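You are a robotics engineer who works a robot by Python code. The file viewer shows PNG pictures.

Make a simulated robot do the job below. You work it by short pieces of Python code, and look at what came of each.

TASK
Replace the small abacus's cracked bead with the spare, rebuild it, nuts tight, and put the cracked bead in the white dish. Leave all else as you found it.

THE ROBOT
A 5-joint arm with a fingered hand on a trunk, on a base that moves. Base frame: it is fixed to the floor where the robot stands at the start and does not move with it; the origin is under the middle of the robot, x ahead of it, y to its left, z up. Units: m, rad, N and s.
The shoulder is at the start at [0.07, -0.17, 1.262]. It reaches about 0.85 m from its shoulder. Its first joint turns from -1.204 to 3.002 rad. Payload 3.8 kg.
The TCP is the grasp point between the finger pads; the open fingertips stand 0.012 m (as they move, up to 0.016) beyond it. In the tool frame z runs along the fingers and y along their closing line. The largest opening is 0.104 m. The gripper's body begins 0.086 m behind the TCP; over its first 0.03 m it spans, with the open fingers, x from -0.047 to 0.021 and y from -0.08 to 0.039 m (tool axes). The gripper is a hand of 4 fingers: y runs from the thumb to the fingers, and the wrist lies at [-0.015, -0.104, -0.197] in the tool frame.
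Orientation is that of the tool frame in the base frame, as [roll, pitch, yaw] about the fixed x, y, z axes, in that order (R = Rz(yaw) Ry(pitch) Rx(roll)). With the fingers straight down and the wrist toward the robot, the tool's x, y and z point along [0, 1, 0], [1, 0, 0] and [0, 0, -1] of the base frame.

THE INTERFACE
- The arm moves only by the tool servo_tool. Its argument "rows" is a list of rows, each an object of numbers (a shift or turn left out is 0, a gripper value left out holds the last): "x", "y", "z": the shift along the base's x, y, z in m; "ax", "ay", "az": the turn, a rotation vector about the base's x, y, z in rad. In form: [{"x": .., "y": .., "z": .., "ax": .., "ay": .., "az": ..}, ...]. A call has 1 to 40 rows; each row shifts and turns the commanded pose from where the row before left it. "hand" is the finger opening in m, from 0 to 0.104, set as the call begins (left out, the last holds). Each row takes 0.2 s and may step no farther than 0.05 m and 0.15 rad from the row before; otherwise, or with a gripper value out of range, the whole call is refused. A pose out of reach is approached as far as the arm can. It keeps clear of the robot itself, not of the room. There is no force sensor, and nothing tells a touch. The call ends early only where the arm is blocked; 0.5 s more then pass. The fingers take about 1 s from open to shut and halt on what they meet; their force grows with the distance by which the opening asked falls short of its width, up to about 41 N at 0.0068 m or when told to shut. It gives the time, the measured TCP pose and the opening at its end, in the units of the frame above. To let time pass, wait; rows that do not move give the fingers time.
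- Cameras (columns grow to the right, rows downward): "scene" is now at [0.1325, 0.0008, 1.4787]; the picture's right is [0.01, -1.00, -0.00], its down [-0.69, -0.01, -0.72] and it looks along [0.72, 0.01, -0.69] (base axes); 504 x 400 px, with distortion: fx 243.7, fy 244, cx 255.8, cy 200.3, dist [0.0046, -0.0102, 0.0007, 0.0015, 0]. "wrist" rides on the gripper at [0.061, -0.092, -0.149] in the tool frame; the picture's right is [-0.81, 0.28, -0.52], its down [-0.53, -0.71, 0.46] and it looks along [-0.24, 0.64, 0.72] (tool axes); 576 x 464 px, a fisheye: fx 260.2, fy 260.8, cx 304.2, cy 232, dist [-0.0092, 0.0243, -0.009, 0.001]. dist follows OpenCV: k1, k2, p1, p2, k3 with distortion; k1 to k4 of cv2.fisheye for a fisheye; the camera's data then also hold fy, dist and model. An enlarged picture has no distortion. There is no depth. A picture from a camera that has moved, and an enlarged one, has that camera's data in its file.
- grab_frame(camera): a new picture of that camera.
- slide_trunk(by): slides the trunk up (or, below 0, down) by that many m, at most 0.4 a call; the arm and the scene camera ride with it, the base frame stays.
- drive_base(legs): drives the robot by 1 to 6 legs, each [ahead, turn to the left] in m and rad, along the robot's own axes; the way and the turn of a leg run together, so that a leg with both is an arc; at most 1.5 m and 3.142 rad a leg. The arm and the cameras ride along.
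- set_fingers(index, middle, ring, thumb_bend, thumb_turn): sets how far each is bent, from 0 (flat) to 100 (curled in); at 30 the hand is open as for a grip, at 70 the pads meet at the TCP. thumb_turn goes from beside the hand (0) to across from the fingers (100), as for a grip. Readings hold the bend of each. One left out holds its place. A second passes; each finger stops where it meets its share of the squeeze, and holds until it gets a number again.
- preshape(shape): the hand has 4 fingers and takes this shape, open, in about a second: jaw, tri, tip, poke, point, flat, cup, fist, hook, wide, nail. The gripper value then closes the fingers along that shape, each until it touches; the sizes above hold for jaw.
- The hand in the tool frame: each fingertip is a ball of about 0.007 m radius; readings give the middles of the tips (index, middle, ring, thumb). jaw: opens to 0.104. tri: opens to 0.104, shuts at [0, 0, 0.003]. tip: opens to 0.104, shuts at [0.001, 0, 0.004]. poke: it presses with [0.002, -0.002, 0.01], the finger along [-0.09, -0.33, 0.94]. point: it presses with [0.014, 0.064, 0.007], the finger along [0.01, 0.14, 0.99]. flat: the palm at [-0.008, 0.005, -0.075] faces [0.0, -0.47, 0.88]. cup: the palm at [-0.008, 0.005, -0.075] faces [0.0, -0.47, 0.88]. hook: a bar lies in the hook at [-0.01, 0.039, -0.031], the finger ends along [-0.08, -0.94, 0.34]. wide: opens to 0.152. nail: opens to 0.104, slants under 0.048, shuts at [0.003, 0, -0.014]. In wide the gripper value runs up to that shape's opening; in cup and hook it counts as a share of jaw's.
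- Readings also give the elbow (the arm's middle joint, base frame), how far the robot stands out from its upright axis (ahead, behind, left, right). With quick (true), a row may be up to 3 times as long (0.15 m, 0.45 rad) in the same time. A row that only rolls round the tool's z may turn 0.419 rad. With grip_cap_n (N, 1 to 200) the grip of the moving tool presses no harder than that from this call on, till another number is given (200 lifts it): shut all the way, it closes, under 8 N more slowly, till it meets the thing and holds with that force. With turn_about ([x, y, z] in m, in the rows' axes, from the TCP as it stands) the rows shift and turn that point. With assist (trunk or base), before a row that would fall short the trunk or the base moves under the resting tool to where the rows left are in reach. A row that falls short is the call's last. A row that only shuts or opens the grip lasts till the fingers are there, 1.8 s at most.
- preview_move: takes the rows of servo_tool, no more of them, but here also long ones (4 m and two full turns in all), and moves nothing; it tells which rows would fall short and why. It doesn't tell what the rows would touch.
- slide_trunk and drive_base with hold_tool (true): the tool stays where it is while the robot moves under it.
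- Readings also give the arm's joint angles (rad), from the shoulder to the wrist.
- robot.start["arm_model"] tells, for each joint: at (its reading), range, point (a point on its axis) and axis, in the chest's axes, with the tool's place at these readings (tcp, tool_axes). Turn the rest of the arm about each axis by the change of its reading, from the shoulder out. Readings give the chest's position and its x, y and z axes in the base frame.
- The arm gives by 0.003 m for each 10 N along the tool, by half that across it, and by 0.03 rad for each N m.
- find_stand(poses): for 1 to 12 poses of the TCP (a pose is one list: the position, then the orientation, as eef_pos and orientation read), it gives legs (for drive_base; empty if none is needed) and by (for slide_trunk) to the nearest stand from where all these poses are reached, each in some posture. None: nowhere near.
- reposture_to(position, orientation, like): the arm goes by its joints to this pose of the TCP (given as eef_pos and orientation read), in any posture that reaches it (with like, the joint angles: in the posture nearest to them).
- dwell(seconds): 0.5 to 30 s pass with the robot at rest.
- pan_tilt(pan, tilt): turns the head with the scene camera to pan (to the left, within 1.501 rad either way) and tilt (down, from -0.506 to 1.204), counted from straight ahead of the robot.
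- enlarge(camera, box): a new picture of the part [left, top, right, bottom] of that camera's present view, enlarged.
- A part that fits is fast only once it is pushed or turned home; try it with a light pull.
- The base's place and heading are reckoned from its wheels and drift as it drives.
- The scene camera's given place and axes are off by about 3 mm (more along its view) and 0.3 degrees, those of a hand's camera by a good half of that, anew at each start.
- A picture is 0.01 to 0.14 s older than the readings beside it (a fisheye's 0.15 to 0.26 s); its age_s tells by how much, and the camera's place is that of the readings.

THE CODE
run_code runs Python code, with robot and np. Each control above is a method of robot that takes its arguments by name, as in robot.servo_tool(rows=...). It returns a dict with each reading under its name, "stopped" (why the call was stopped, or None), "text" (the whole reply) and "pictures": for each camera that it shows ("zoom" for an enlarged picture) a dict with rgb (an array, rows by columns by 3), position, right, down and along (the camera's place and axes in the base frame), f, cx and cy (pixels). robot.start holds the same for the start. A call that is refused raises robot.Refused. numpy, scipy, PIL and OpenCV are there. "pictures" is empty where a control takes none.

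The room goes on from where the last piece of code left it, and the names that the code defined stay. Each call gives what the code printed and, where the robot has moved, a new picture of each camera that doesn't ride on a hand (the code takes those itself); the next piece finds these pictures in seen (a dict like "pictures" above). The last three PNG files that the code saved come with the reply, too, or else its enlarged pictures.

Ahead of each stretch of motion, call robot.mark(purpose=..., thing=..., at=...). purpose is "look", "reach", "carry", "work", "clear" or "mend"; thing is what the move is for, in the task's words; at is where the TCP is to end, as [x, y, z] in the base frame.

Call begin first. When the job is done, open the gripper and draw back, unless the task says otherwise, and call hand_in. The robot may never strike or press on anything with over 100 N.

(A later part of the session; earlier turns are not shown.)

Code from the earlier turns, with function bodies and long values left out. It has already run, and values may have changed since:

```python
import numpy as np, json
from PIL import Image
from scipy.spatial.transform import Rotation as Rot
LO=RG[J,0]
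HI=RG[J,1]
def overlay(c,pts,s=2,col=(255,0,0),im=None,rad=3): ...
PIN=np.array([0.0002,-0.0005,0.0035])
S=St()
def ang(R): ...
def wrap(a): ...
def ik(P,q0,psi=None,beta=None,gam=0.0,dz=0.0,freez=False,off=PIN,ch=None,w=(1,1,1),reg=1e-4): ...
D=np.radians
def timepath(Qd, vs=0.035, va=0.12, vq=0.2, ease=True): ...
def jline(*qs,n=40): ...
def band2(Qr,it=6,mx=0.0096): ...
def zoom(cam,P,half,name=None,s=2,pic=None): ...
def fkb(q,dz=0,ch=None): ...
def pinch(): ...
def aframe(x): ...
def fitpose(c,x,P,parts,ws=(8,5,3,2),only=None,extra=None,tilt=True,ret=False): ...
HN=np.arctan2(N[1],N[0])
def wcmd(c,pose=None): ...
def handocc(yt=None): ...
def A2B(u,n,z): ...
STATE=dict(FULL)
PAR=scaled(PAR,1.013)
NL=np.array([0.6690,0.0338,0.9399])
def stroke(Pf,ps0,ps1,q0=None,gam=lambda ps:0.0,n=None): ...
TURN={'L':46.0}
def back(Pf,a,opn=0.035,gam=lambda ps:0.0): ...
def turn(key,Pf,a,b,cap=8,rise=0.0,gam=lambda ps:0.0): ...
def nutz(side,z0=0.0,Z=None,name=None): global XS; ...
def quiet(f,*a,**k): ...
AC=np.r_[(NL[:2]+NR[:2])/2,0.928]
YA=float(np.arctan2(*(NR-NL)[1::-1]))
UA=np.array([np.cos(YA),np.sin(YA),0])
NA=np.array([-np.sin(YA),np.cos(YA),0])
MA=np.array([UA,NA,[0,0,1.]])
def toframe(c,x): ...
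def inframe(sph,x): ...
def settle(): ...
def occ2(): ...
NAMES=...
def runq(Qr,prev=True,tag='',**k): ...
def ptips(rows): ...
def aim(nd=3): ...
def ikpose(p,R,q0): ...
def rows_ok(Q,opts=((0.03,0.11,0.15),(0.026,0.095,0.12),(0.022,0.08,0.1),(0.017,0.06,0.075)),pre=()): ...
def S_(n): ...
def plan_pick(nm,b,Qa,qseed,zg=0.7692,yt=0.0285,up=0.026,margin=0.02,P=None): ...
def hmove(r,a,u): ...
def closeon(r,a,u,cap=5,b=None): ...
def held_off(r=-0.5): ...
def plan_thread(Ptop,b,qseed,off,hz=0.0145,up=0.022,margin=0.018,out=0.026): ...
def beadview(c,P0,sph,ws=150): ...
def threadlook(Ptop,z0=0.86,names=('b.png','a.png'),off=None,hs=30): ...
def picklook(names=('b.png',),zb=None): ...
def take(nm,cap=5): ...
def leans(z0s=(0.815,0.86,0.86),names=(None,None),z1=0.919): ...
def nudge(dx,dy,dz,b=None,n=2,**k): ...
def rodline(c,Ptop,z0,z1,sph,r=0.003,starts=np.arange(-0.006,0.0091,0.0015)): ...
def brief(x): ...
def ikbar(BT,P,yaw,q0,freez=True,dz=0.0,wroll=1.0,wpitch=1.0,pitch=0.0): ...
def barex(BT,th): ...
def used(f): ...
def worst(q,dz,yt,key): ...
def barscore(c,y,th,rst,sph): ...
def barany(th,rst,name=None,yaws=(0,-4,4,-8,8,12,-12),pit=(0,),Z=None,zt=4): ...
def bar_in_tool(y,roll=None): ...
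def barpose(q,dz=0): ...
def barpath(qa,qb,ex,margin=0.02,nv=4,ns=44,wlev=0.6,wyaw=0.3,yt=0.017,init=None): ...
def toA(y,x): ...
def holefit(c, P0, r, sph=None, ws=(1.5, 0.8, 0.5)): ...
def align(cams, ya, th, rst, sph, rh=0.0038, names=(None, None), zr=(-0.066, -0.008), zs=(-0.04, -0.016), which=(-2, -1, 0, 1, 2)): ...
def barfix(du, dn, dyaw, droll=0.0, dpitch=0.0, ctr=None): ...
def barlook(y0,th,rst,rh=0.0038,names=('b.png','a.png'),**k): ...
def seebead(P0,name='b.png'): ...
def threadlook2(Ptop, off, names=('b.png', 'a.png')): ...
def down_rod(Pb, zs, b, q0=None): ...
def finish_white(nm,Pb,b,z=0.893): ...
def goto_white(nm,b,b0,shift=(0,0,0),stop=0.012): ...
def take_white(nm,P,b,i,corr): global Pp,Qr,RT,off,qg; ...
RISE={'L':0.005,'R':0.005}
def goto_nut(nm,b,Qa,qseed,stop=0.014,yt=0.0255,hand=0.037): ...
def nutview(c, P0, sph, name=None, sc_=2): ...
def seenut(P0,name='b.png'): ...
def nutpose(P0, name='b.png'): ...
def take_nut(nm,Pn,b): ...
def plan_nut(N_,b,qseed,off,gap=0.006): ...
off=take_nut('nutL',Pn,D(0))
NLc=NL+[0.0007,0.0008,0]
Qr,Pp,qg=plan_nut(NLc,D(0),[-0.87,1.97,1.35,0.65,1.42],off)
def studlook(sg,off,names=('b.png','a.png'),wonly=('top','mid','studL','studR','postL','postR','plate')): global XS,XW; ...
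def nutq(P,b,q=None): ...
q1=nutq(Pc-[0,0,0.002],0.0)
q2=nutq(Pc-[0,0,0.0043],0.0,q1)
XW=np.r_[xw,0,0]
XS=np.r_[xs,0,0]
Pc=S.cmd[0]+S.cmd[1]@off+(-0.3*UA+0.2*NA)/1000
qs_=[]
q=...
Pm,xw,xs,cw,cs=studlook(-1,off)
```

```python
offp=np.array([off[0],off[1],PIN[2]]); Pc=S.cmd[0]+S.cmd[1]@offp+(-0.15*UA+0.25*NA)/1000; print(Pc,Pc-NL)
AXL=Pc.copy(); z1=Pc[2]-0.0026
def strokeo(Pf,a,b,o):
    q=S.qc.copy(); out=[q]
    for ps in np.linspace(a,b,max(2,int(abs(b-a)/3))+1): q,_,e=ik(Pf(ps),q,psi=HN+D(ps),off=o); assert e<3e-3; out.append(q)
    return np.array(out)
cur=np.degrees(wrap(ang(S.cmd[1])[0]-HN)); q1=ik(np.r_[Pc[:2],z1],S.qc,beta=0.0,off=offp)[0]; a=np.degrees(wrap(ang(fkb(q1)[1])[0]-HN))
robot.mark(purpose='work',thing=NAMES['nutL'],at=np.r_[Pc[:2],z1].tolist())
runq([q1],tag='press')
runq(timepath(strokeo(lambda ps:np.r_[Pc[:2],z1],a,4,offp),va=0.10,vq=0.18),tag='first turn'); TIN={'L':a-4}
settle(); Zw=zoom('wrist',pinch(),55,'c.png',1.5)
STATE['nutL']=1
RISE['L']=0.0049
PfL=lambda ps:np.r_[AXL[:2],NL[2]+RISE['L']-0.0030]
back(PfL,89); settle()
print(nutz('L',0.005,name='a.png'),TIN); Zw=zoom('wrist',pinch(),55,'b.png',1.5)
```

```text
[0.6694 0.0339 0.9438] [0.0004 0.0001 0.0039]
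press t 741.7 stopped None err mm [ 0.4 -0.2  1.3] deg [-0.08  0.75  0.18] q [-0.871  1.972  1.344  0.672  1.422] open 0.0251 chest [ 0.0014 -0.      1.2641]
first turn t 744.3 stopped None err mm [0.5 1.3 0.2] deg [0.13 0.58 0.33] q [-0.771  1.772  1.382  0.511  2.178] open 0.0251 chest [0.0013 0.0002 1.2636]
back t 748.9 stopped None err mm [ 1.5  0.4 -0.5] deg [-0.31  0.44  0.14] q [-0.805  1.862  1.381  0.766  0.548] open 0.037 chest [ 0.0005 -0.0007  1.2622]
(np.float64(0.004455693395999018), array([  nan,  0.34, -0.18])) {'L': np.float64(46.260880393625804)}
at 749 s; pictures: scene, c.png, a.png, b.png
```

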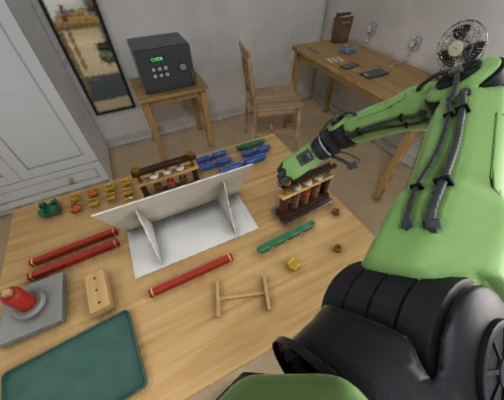

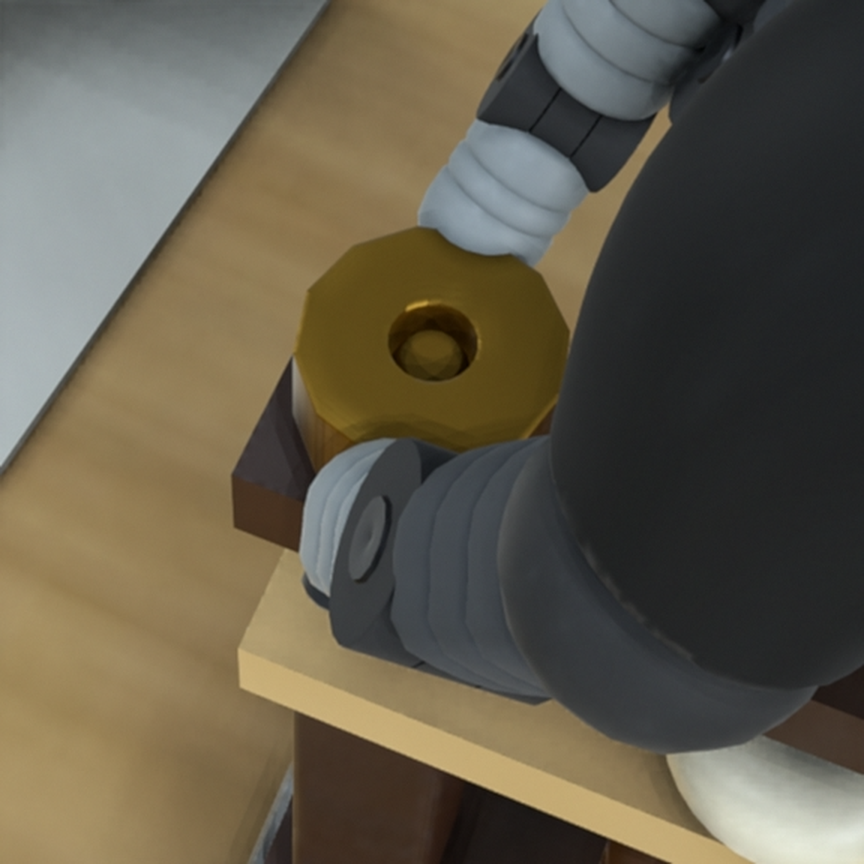

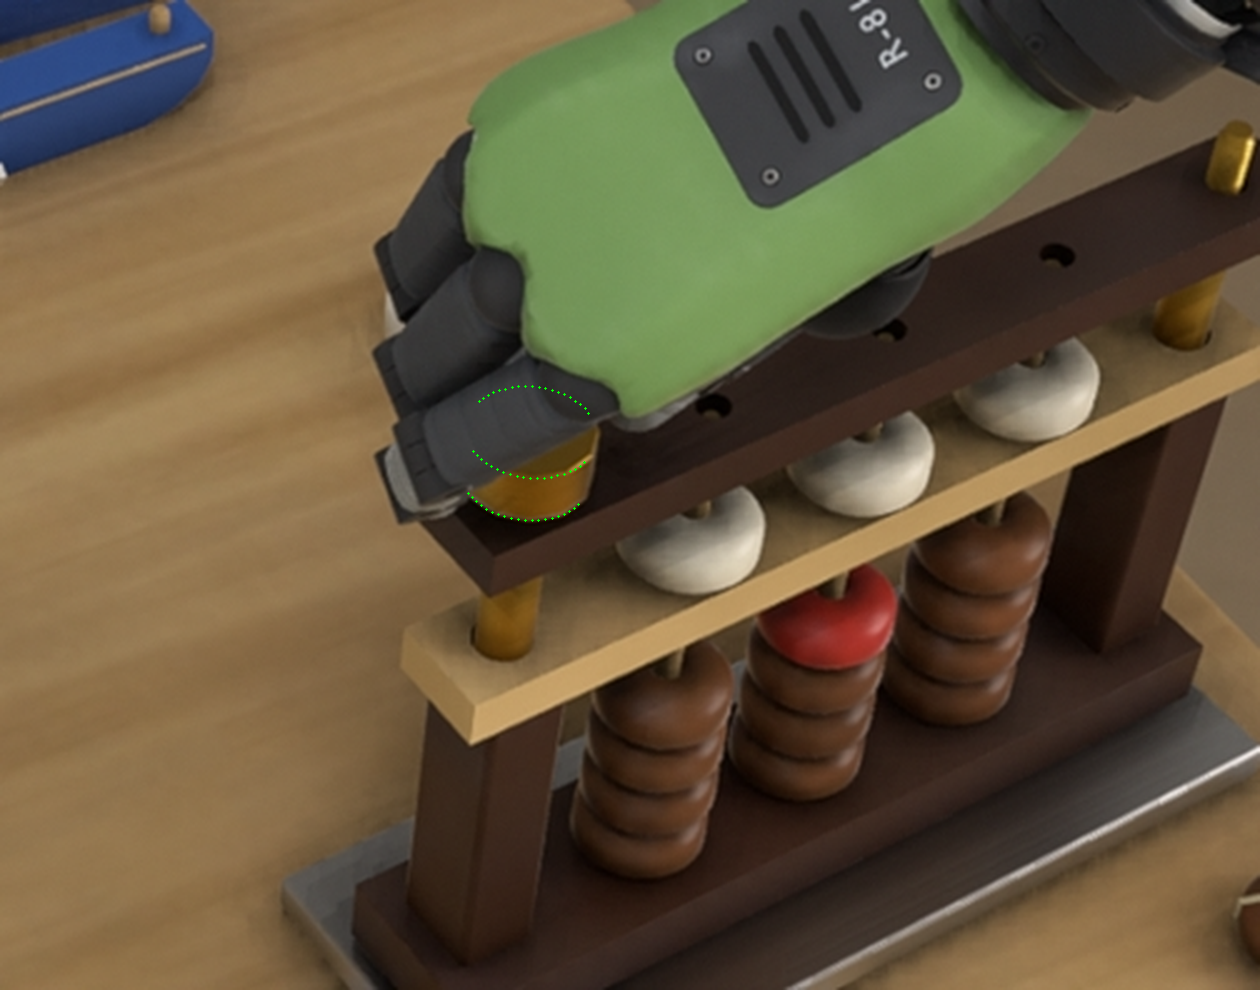

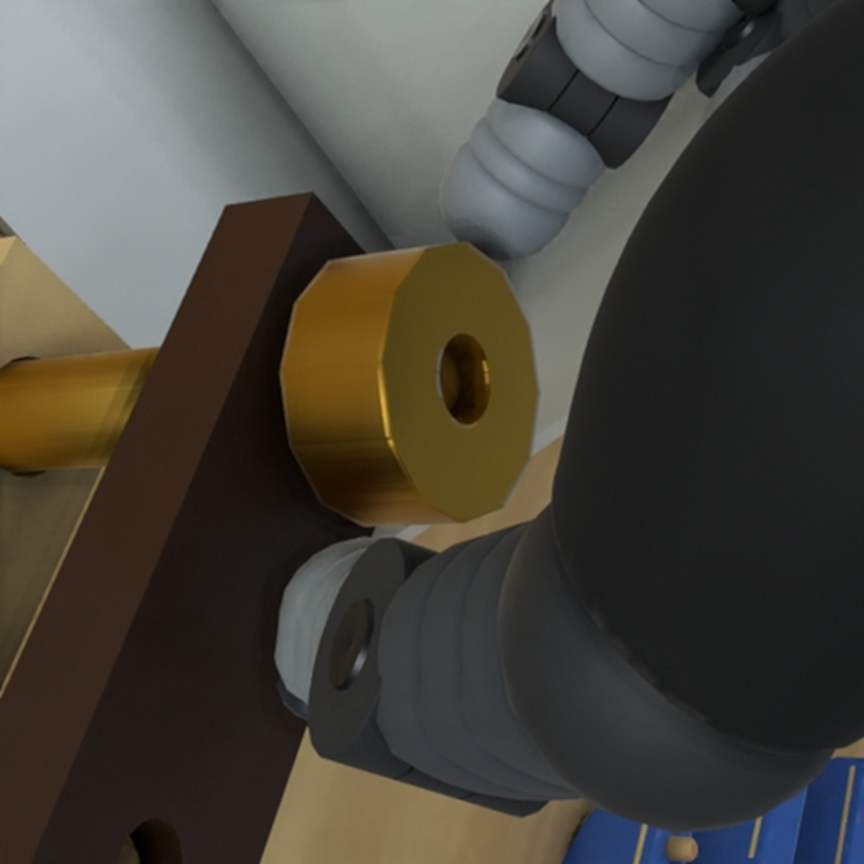

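```python
robot.mark(purpose='work',thing='left nut',at=PfL(0).tolist())
for k in range(4):
    quiet(turn,'L',PfL,89,2,cap=8,rise=-0.0003); RISE['L']-=0.0003; TIN['L']+=87
    z,g=nutz('L',RISE['L'],name='a.png' if k==3 else None); print(k,'rise meas',round(z*1000,2),g,'assumed',RISE['L'],'open',S.opening if hasattr(S,'opening') else None)
    quiet(back,PfL,89)
```

```text
0 rise meas 4.21 [ 0.    0.34 -0.18] assumed 0.0046 open None
1 rise meas 3.99 [ 0.17  0.34 -0.18] assumed 0.0043 open None
2 rise meas 3.69 [ 0.17  0.34 -0.18] assumed 0.004 open None
3 rise meas 3.35 [0.   0.51 0.  ] assumed 0.0037 open None
at 784 s; pictures: scene, a.png
```

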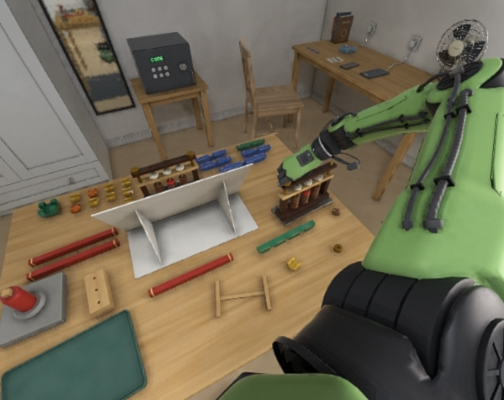

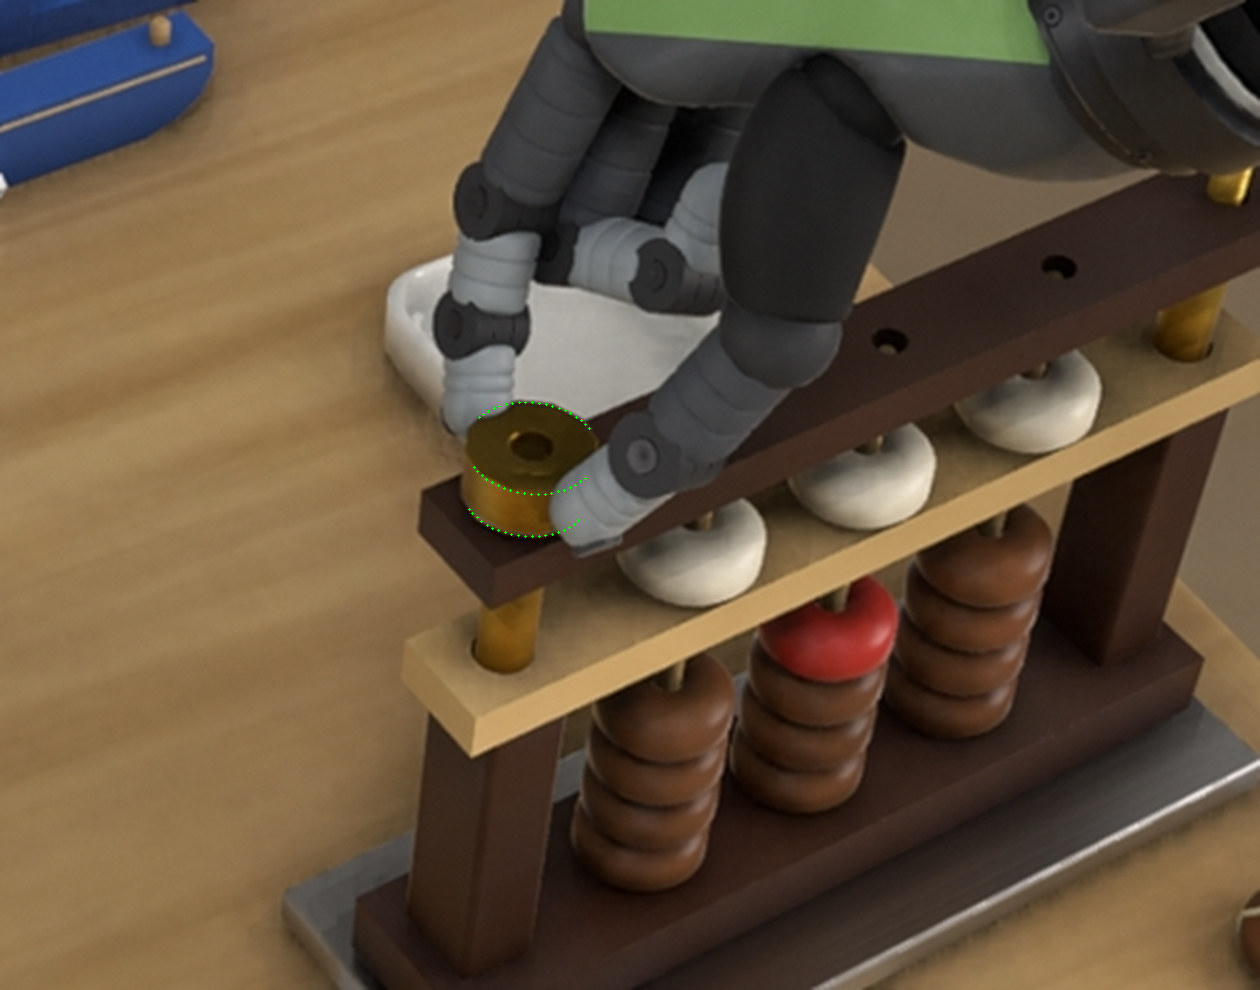

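```python
for k in range(8):
    quiet(turn,'L',PfL,89,2,cap=8,rise=-0.0003); RISE['L']-=0.0003; TIN['L']+=87
    z,g=nutz('L',RISE['L']-0.0003,name='a.png' if k==7 else None); print(k,'rise meas',round(z*1000,2),g,'assumed',round(RISE['L']*1000,2),'ab',(MA@(XS[:3]-AC)*1000).round(1),np.degrees(XS[3]-YA).round(2))
    quiet(back,PfL,89)
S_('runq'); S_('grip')
```

```text
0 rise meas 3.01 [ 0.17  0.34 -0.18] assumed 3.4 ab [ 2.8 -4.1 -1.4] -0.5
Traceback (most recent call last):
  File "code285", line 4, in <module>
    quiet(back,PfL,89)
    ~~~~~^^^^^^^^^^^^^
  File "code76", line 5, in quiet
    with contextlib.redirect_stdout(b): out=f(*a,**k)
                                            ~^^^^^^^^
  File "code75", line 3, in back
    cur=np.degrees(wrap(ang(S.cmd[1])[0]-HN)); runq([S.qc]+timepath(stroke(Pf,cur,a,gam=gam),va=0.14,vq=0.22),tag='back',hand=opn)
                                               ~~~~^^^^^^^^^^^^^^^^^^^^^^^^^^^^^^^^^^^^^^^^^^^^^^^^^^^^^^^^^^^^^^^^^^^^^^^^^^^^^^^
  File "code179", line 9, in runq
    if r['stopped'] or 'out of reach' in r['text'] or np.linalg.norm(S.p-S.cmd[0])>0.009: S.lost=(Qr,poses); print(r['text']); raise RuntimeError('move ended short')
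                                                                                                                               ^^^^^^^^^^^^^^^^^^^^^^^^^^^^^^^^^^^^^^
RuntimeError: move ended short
at 793 s; pictures: scene, 2619_zoom.png
```

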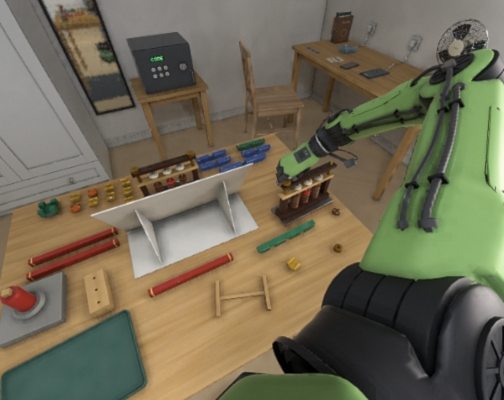

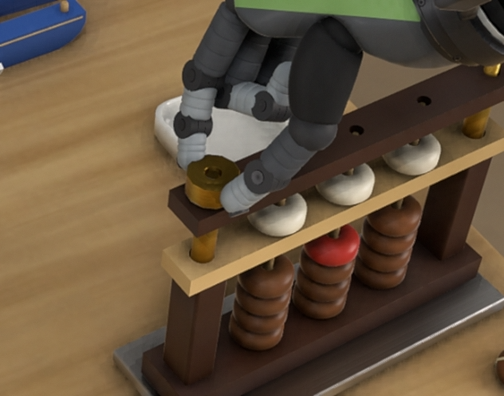

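```python
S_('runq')
print([a for a in dir(S) if not a.startswith('_')])
print(S.r['text'] if hasattr(S,'r') else None)
print('cmd',S.cmd[0],np.degrees(ang(S.cmd[1])),'meas',S.p,np.degrees(ang(S.R)) if hasattr(S,'R') else None)
Z=zoom('scene',A2B(-0.06,0,-0.01),30); Image.fromarray(Z['rgb']).resize((1008,800)).save('a.png')
W=robot.grab_frame(camera='wrist')['pictures']['wrist']; Image.fromarray(W['rgb']).resize((1152,928)).save('b.png')
```

```text
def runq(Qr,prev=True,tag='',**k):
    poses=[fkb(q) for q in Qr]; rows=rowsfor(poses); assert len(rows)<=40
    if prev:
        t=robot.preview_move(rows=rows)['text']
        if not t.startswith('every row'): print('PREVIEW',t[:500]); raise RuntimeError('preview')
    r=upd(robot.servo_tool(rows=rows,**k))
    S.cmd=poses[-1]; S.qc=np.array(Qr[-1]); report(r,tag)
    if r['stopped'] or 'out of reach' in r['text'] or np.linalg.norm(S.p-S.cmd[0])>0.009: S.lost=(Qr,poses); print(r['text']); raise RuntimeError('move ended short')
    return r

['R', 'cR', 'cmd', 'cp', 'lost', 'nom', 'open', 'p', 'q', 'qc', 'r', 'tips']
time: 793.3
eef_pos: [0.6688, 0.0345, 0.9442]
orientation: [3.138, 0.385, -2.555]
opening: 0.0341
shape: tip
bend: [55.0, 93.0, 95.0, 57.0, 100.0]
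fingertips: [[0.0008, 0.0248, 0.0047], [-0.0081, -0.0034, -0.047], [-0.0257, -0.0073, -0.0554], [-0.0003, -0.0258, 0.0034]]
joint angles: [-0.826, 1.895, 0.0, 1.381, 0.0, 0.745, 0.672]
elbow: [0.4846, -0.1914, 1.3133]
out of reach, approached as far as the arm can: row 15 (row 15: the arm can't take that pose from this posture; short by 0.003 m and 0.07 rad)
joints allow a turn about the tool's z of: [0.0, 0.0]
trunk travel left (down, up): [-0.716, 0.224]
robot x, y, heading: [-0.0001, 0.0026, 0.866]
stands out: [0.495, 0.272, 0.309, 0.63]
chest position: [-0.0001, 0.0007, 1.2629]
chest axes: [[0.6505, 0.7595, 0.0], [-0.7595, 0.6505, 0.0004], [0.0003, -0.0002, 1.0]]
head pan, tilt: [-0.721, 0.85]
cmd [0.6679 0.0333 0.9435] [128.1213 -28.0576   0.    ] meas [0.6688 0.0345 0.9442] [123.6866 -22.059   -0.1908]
at 793 s; pictures: a.png, b.png
```

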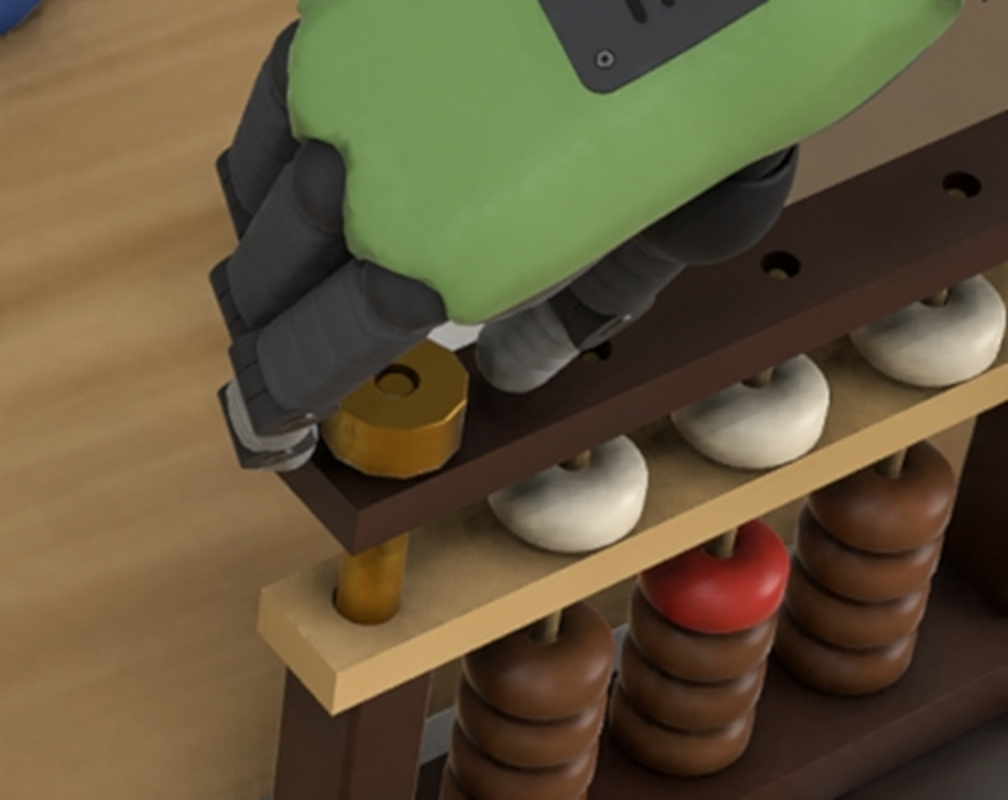

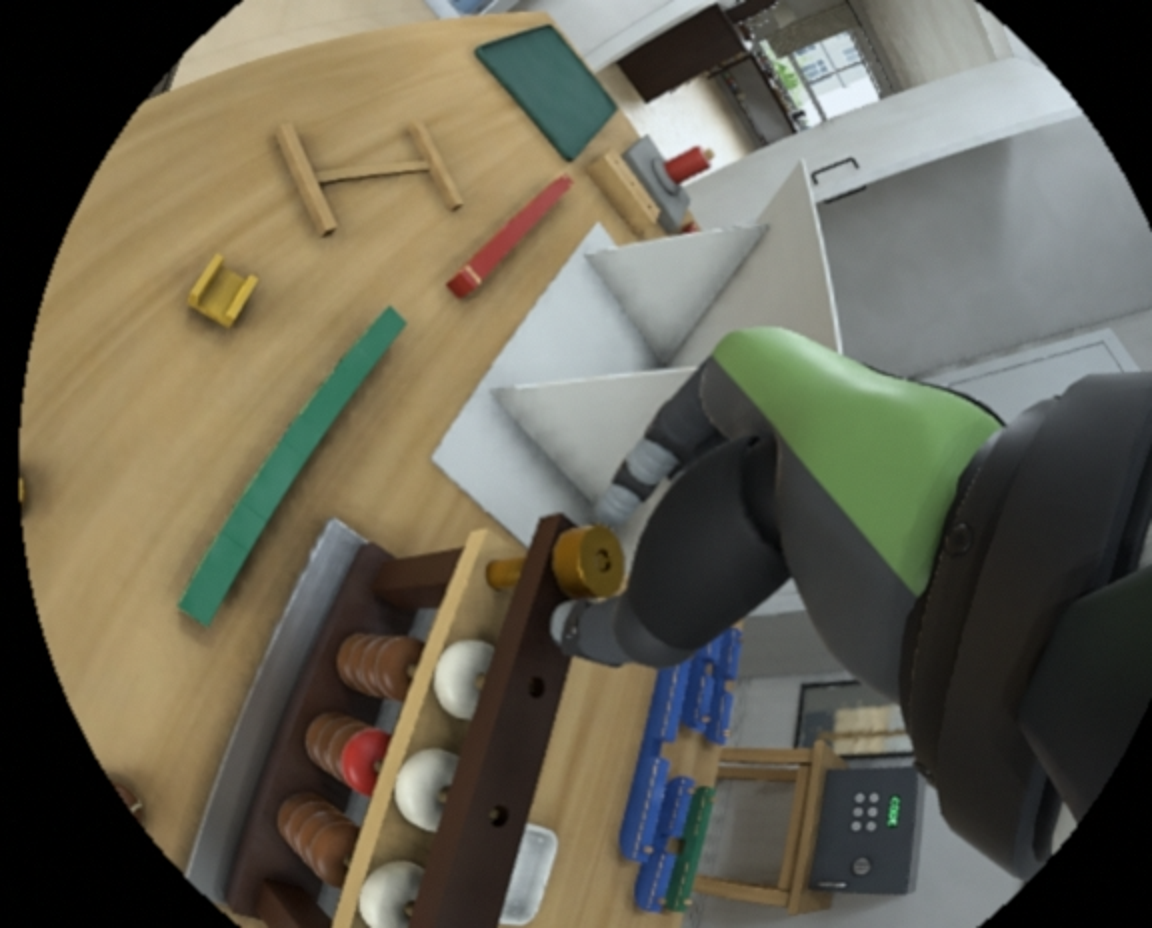

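```python
Qr,poses=S.lost; print(np.round(Qr,3)); print(LO,HI,np.degrees(HN)); print(S.q)
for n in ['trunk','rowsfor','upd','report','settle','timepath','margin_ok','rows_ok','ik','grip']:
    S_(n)
print(S.cp,S.nom)
```

```text
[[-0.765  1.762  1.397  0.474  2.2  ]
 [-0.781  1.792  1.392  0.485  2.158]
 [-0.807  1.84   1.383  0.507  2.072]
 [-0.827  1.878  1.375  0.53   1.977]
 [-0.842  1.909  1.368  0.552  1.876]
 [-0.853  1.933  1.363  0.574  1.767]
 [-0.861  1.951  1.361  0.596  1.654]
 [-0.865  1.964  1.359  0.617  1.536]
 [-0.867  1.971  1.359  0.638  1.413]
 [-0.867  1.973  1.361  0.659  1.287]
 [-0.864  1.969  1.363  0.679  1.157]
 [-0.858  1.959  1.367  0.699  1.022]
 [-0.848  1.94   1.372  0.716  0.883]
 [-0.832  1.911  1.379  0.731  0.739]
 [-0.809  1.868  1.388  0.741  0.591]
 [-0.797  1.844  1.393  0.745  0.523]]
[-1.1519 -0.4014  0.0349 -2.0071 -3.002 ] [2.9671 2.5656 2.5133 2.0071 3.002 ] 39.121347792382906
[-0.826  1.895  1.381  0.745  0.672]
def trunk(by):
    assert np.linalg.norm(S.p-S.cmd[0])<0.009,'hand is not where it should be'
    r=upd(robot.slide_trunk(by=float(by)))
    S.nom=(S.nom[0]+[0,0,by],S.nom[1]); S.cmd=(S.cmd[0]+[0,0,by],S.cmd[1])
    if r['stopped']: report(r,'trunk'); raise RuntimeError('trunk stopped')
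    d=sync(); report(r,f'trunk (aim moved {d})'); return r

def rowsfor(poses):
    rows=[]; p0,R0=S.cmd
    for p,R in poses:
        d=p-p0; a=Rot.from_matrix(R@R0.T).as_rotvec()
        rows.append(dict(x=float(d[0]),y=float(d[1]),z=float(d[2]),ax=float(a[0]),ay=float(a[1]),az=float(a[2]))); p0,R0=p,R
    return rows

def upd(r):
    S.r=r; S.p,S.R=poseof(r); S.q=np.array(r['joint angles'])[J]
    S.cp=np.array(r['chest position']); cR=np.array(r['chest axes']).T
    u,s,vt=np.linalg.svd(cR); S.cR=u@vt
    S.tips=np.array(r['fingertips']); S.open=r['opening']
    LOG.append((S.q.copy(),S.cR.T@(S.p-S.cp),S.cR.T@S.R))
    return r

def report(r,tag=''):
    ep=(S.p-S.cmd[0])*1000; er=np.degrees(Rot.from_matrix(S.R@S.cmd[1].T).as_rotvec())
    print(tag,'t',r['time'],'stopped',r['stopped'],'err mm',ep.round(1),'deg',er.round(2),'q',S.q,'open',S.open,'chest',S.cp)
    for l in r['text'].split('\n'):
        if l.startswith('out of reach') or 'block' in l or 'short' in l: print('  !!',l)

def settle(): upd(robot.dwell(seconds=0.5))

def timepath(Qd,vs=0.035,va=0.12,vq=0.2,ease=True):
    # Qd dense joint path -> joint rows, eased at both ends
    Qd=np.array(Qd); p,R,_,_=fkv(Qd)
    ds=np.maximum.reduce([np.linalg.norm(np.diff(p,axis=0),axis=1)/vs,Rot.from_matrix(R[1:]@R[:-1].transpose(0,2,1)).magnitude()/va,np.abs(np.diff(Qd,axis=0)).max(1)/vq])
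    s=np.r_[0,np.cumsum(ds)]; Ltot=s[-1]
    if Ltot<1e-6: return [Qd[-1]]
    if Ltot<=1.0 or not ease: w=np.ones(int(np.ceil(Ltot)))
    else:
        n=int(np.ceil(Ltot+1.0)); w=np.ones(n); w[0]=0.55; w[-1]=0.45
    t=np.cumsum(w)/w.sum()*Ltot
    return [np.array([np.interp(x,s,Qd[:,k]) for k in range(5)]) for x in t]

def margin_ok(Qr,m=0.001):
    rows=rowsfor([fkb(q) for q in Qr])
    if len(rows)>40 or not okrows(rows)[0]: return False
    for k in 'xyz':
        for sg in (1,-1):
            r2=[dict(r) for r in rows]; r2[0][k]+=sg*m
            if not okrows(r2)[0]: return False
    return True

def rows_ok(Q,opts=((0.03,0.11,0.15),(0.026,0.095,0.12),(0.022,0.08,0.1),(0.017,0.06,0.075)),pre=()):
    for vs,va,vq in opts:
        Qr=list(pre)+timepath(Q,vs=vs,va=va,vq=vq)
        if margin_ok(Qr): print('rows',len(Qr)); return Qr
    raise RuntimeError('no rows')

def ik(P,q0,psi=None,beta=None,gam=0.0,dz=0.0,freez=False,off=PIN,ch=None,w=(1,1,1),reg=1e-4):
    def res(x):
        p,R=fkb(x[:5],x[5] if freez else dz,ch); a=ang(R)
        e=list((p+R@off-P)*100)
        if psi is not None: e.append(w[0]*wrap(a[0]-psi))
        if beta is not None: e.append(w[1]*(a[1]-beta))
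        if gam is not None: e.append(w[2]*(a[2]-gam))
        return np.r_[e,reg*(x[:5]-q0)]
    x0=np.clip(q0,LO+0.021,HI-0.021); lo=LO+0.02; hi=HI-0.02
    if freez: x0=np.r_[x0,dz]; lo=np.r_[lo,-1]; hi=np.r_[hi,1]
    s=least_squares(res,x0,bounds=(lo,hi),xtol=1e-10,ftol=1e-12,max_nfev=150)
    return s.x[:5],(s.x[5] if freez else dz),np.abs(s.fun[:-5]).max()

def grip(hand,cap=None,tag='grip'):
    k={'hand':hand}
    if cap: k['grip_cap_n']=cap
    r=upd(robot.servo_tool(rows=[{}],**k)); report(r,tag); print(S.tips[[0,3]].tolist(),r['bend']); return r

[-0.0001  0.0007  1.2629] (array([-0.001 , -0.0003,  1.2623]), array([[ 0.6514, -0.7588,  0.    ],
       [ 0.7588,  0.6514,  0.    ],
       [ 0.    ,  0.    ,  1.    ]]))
at 793 s; pictures: none, as the robot has not moved
```

```python
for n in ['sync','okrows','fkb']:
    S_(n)
print(robot.preview_move(rows=[{}])['text'])
```

```text
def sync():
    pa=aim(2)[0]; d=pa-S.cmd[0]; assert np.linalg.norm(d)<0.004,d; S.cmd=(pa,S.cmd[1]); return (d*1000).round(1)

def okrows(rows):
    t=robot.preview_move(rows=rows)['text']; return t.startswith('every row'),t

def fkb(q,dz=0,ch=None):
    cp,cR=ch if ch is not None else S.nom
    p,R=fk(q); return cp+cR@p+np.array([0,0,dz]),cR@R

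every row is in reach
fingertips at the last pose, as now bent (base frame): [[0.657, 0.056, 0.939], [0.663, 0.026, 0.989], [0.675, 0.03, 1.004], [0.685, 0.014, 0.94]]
at 793 s; pictures: scene
```

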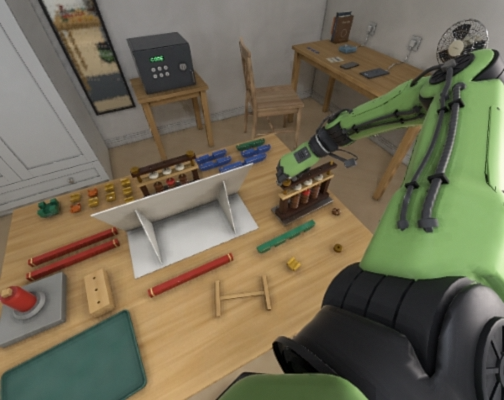

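```python
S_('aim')
out=aim(2); print(out)
pa,Ra=out[0],out[1]
print('aim',pa,np.degrees(ang(Ra)),'meas',S.p,np.degrees(ang(S.R)))
for i in (13,14): print(i,poses[i][0],np.degrees(ang(poses[i][1])))
print(fkb(S.q)[0],np.degrees(ang(fkb(S.q)[1])))
```

```text
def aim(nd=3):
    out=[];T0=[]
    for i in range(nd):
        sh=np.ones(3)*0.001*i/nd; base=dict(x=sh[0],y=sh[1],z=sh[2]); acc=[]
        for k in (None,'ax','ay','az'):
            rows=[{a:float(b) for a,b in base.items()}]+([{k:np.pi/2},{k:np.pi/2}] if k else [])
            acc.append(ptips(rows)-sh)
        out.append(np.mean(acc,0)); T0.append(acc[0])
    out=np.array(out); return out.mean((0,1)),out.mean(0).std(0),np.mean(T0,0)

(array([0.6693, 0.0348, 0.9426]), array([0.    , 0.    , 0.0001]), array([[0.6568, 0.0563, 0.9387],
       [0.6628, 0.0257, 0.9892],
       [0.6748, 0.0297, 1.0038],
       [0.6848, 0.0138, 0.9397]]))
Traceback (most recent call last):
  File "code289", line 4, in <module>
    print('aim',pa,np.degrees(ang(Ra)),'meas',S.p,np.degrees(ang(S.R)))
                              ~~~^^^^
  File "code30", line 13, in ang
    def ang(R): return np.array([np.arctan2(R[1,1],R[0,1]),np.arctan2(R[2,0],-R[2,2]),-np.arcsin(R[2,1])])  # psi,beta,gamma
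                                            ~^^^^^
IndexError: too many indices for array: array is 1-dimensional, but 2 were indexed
at 793 s; pictures: scene
```

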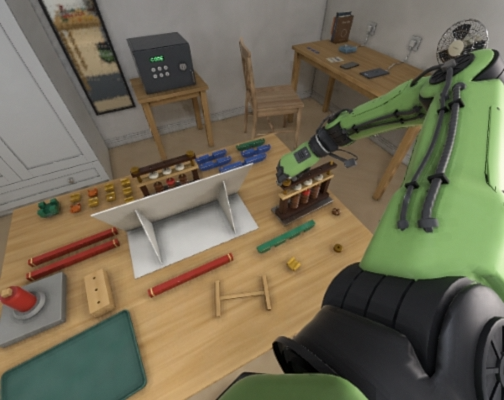

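```python
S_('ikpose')
def aimR(nd=8):
    T0=np.mean([ptips([dict(x=s,y=s,z=s)])-s for s in np.arange(nd)*0.001/nd],0)
    A=S.tips-S.tips.mean(0); B=T0-T0.mean(0)
    R=Rot.align_vectors(B,A)[0].as_matrix(); p=T0.mean(0)-R@S.tips.mean(0)
    return p,R,np.abs(B-A@R.T).max()
pa,Ra,e=aimR(); print(pa,np.degrees(ang(Ra)),e)
print('meas',S.p,np.degrees(ang(S.R)))
for i in (13,14): print(i,poses[i][0],np.degrees(ang(poses[i][1])))
print(fkb(S.q)[0],np.degrees(ang(fkb(S.q)[1])))
qa,_,e=ik(pa,S.q.copy(),psi=ang(Ra)[0],beta=ang(Ra)[1],gam=ang(Ra)[2],off=np.zeros(3)); print(qa,e,fkb(qa)[0],np.degrees(ang(fkb(qa)[1])))
```

```text
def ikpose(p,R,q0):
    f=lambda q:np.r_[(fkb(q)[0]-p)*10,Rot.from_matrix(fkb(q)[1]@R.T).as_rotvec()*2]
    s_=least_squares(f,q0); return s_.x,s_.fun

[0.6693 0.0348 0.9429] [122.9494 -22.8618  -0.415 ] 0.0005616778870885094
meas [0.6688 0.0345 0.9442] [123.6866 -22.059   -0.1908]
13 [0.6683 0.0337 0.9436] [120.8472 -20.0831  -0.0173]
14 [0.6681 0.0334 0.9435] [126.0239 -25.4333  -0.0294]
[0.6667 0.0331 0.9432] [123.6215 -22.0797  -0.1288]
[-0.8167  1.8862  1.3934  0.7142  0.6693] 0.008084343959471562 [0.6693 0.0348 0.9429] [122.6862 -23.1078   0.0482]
at 793 s; pictures: scene
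```

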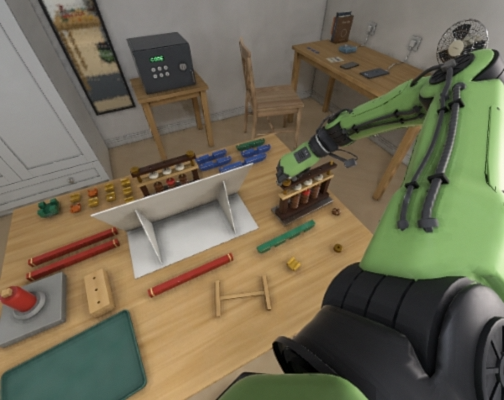

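```python
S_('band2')
pa=aim(4)[0]; print(pa)
S.cmd=(pa,Ra); S.qc=qa.copy()
def probe6t(TG,regp=1.0,regr=0.05):
    A=[];y=[];W=[]
    for q in TG:
        b=None
        for vs,va,vq in ((0.04,0.13,0.2),(0.025,0.08,0.12)):
            Qr_=timepath(jline(S.qc,np.array(q)),vs=vs,va=va,vq=vq)
            if len(Qr_)<39: b=band2(Qr_,it=5)
            if b is not None: break
        if b is None or np.abs(b[0]).max()>0.0092: print('skip',q,None if b is None else b[0]); continue
        n=b[1]; A.append(np.r_[S.nom[1]@n[:3],fkb(np.array(q))[1].T@S.nom[1]@n[3:]]); y.append(-b[0].mean()); W.append(b[0][0]-b[0][1])
    A=np.array(A); y=np.array(y); reg=np.diag([regp]*3+[regr]*3)
    d=np.linalg.lstsq(np.r_[A,reg],np.r_[y,np.zeros(6)],rcond=None)[0]
    print('mid',(y*1000).round(1),'width',(np.array(W)*1000).round(1)); print(A.round(2)); print('offset mm',(d[:3]*1000).round(2),'deg (tool)',np.degrees(d[3:]).round(2),'resid',((A@d-y)*1000).round(1)); return d
TG=[[-0.797,1.844,1.393,0.745,0.523],[-0.867,1.973,1.361,0.659,1.287],[-0.765,1.762,1.397,0.474,2.2],[-0.8,1.8,1.0,0.5,1.0],[-0.96,1.8,1.4,0.06,1.95],[-0.9,2.1,1.9,0.3,1.4],[-0.9,1.4,0.7,1.2,1.5],[-1.05,1.42,1.36,0.53,0.96],[-0.94,1.83,0.97,0.55,1.91],[-0.8,1.9,1.1,1.2,1.0],[-0.8,1.5,1.4,-0.4,0.3]]
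d=probe6t(TG)
```

```text
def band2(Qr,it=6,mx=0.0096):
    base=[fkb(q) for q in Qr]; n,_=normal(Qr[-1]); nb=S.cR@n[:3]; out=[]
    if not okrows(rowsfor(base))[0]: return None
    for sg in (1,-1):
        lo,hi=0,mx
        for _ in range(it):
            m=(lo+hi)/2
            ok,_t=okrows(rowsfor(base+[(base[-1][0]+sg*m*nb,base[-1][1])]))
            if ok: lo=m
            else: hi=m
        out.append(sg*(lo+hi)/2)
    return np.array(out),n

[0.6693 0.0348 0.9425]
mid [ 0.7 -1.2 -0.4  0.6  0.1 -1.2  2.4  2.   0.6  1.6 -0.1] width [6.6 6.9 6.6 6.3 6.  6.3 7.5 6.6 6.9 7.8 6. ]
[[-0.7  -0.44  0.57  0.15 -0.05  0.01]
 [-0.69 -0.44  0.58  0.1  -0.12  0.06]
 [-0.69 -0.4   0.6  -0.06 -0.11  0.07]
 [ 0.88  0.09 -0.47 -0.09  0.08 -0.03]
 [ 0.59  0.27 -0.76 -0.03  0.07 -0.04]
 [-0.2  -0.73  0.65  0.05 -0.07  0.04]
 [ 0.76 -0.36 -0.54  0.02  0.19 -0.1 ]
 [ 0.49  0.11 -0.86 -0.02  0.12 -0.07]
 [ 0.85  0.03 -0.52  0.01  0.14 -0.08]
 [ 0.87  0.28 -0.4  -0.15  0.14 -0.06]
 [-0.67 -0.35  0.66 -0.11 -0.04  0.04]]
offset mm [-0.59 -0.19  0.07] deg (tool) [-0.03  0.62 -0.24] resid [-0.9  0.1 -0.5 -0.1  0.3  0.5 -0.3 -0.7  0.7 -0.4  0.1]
at 793 s; pictures: scene
```

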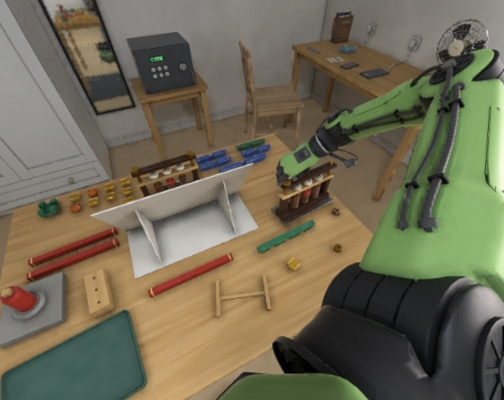

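```python
Rb=Ra@Rot.from_rotvec(d[3:]).as_matrix(); print(np.degrees(ang(Rb)))
Rm=Rot.from_matrix([Rb,S.R]).mean().as_matrix(); print(np.degrees(ang(Rm)))
S.cmd=(pa,Rm); S.qc=ikpose(pa,Rm,S.q)[0]; print(S.qc,ikpose(pa,Rm,S.q)[1].round(4))
d=probe6t(TG)
print('pinch',pinch(),'want',PfL(0))
```

```text
[123.1848 -22.2446  -0.3488]
[123.4356 -22.152   -0.2696]
[-0.8238  1.8955  1.3841  0.7346  0.6747] [-0.0123 -0.0079  0.0101 -0.0062 -0.0111 -0.0062]
mid [ 1.   0.7  1.3 -0.7 -1.2 -0.8 -0.9 -0.1 -1.5 -0.9  0.4] width [6.6 6.6 6.6 6.6 6.3 6.  7.5 6.6 6.9 7.5 6.6]
[[-0.7  -0.44  0.57  0.15 -0.05  0.01]
 [-0.69 -0.44  0.58  0.1  -0.12  0.06]
 [-0.69 -0.4   0.6  -0.06 -0.11  0.07]
 [ 0.88  0.09 -0.47 -0.09  0.08 -0.03]
 [ 0.59  0.27 -0.76 -0.03  0.07 -0.04]
 [-0.2  -0.73  0.65  0.05 -0.07  0.04]
 [ 0.76 -0.36 -0.54  0.02  0.19 -0.1 ]
 [ 0.49  0.11 -0.86 -0.02  0.12 -0.07]
 [ 0.85  0.03 -0.52  0.01  0.14 -0.08]
 [ 0.87  0.28 -0.4  -0.15  0.14 -0.06]
 [-0.67 -0.35  0.66 -0.11 -0.04  0.04]]
offset mm [-0.72  0.14  0.  ] deg (tool) [ 0.   -0.08  0.15] resid [-0.5  0.  -0.6 -0.1  0.6  1.  -0.2 -0.5  0.5 -0.   0.1]
pinch [0.6705 0.035  0.9392] want [0.6694 0.0339 0.9403]
at 793 s; pictures: scene
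```

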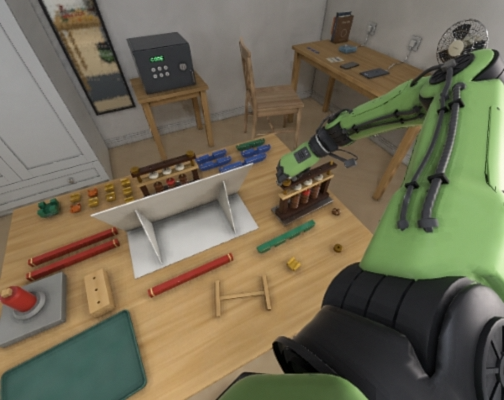

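```python
S.nom=(S.nom[0]-d[:3],S.nom[1]); S.qc=ikpose(*S.cmd,S.q)[0]
def back(Pf,a,opn=0.035,gam=lambda ps:0.0):
    cur=np.degrees(wrap(ang(S.cmd[1])[0]-HN)); Q=stroke(Pf,cur,a,gam=gam)
    Qr=rows_ok(Q,opts=((0.035,0.135,0.22),(0.035,0.12,0.18),(0.03,0.1,0.15)),pre=[S.qc]); runq(Qr,tag='back',hand=opn)
def turn(key,Pf,a,b,cap=8,rise=0.0,gam=lambda ps:0.0):
    Q=stroke(lambda ps:Pf(ps)+[0,0,rise*(ps-a)/(b-a)],a,b,gam=gam)
    Qr=rows_ok(Q,opts=((0.035,0.13,0.22),(0.035,0.115,0.18),(0.03,0.1,0.15)),pre=[S.qc]); runq(Qr,tag='turn',hand=0.0,grip_cap_n=cap); TURN[key]+=b-a
Q=stroke(PfL,84.3,86); runq([Q[-1]],tag='finish return')
print(pinch())
turn('L',PfL,86,1,cap=8,rise=-0.0003); RISE['L']-=0.0003; TIN['L']+=85; print(S.tips[[0,3]])
z,g=nutz('L',RISE['L']-0.0003,name='a.png'); print('rise meas',round(z*1000,2),g,'assumed',round(RISE['L']*1000,2),'ab',(MA@(XS[:3]-AC)*1000).round(1),np.degrees(XS[3]-YA).round(2))
back(PfL,86)
```

```text
finish return t 794.0 stopped None err mm [ 0.7  1.2 -0.6] deg [-0.03 -0.11  0.17] q [-0.819  1.88   1.386  0.742  0.621] open 0.0341 chest [-0.0001  0.0007  1.2629]
[0.6694 0.0339 0.9403]
rows 16
turn t 798.3 stopped None err mm [-0.4  0.4  0.1] deg [-0.03  0.14  0.13] q [-0.759  1.747  1.401  0.473  2.21 ] open 0.0214 chest [0.0001 0.0012 1.2629]
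[[ 0.0001  0.017   0.0038]
 [-0.0004 -0.0194  0.0021]]
rise meas 2.71 [ 0.17  0.34 -0.18] assumed 3.1 ab [ 2.9 -3.9 -1.5] -0.51
rows 16
back t 802.9 stopped None err mm [0.6 0.5 0.1] deg [ 0.19 -0.12  0.65] q [-0.817  1.878  1.386  0.745  0.613] open 0.0364 chest [-0.0001  0.0005  1.2628]
at 803 s; pictures: scene, a.png
```

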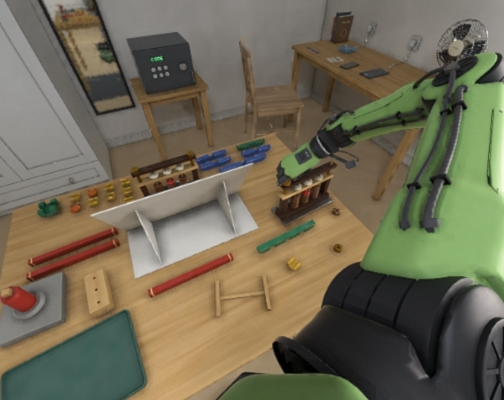

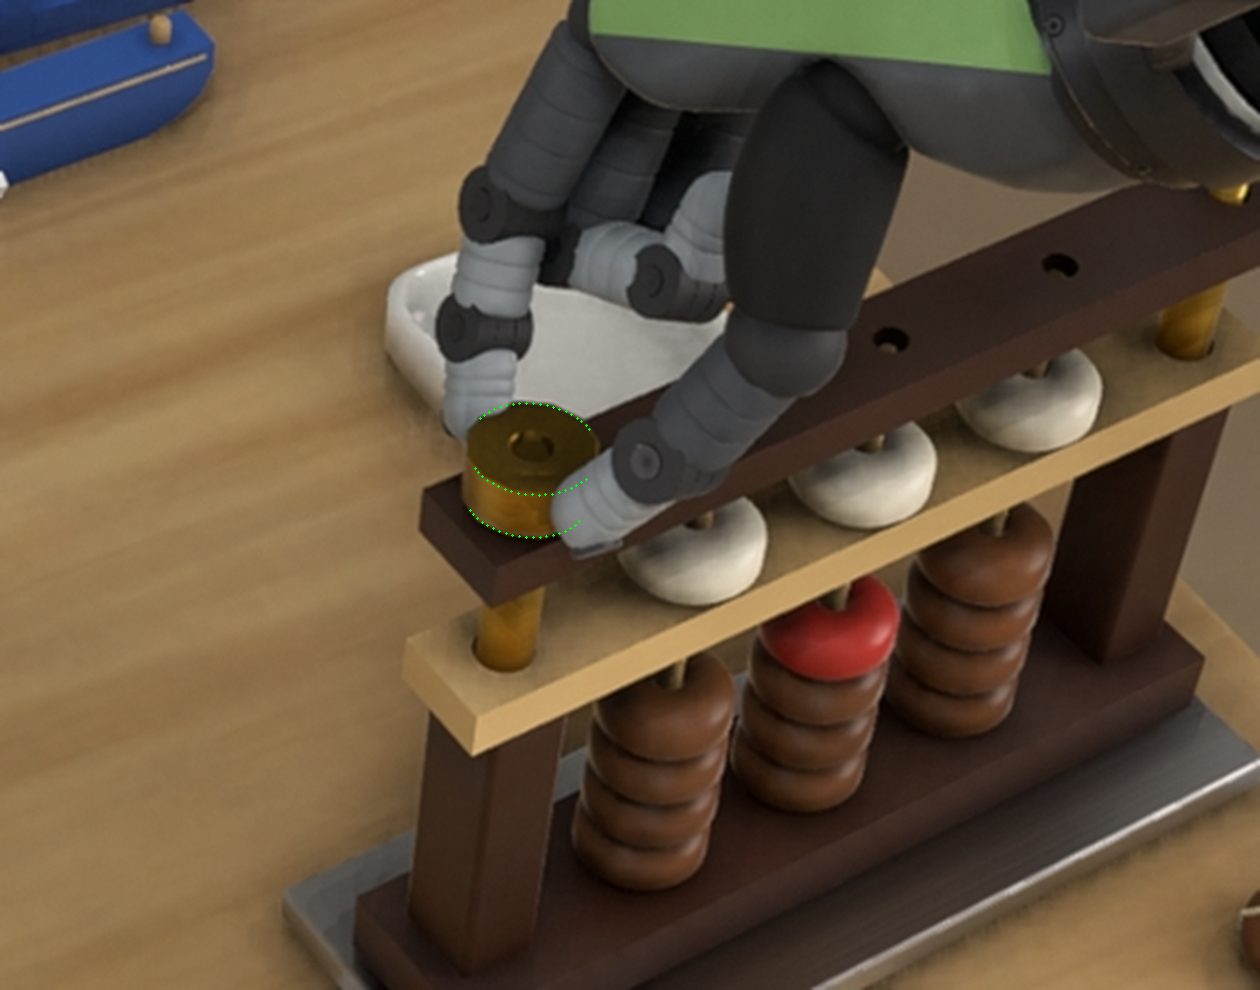

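```python
def cyc(key,Pf,a,b,n,cap=8,bk=True,name='a.png'):
    for k in range(n):
        quiet(turn,key,Pf,a,b,cap=cap,rise=-0.00029); RISE[key]-=0.00029; TIN[key]+=a-b
        er=np.degrees(Rot.from_matrix(S.R@S.cmd[1].T).as_rotvec()); tp=S.tips[[0,3]].copy()
        z,g=nutz(key,RISE[key]-0.0003,name=name if k==n-1 else None); print(k,'rise meas',round(z*1000,2),g,'assumed',round(RISE[key]*1000,2),'ab',(MA@(XS[:3]-AC)*1000).round(1),np.degrees(XS[3]-YA).round(2),'err deg',er.round(2),(tp*1000).round(1).tolist())
        if bk or k<n-1: quiet(back,Pf,a)
cyc('L',PfL,86,1,7)
```

```text
0 rise meas 2.42 [ 0.09  0.34 -0.18] assumed 2.81 ab [ 3.  -3.9 -1.5] -0.5 err deg [-0.16 -0.1   0.24] [[-0.1, 18.3, 4.3], [-0.3, -18.0, 2.7]]
1 rise meas 2.13 [ 0.    0.34 -0.18] assumed 2.52 ab [ 3.  -4.  -1.6] -0.5 err deg [-0.05 -0.    0.19] [[0.0, 18.2, 4.4], [0.5, -17.6, 3.1]]
2 rise meas 1.93 [0.17 0.34 0.  ] assumed 2.23 ab [ 2.8 -4.3 -1.3] -0.49 err deg [ 0.17 -0.22  0.3 ] [[-0.4, 18.0, 3.6], [0.3, -18.6, 3.4]]
3 rise meas 1.72 [ 0.17  0.34 -0.09] assumed 1.94 ab [ 2.8 -3.8 -1.5] -0.49 err deg [0.12 0.07 0.38] [[0.1, 18.7, 3.7], [0.1, -18.0, 2.8]]
4 rise meas 1.39 [0.09 0.34 0.  ] assumed 1.65 ab [ 3.  -3.9 -1.5] -0.48 err deg [-0.09 -0.25  0.56] [[-0.6, 17.8, 4.6], [-0.6, -16.9, 2.5]]
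5 rise meas 1.05 [ 0.17  0.34 -0.18] assumed 1.36 ab [ 3.1 -3.9 -1.7] -0.48 err deg [-0.22 -0.23  0.38] [[1.6, 18.3, 3.8], [0.3, -18.2, 2.7]]
6 rise meas 0.81 [0.17 0.34 0.  ] assumed 1.07 ab [ 3.1 -3.9 -1.7] -0.5 err deg [-0.06 -0.28  0.36] [[0.5, 17.5, 3.6], [1.7, -19.2, 3.2]]
at 865 s; pictures: scene, a.png
```

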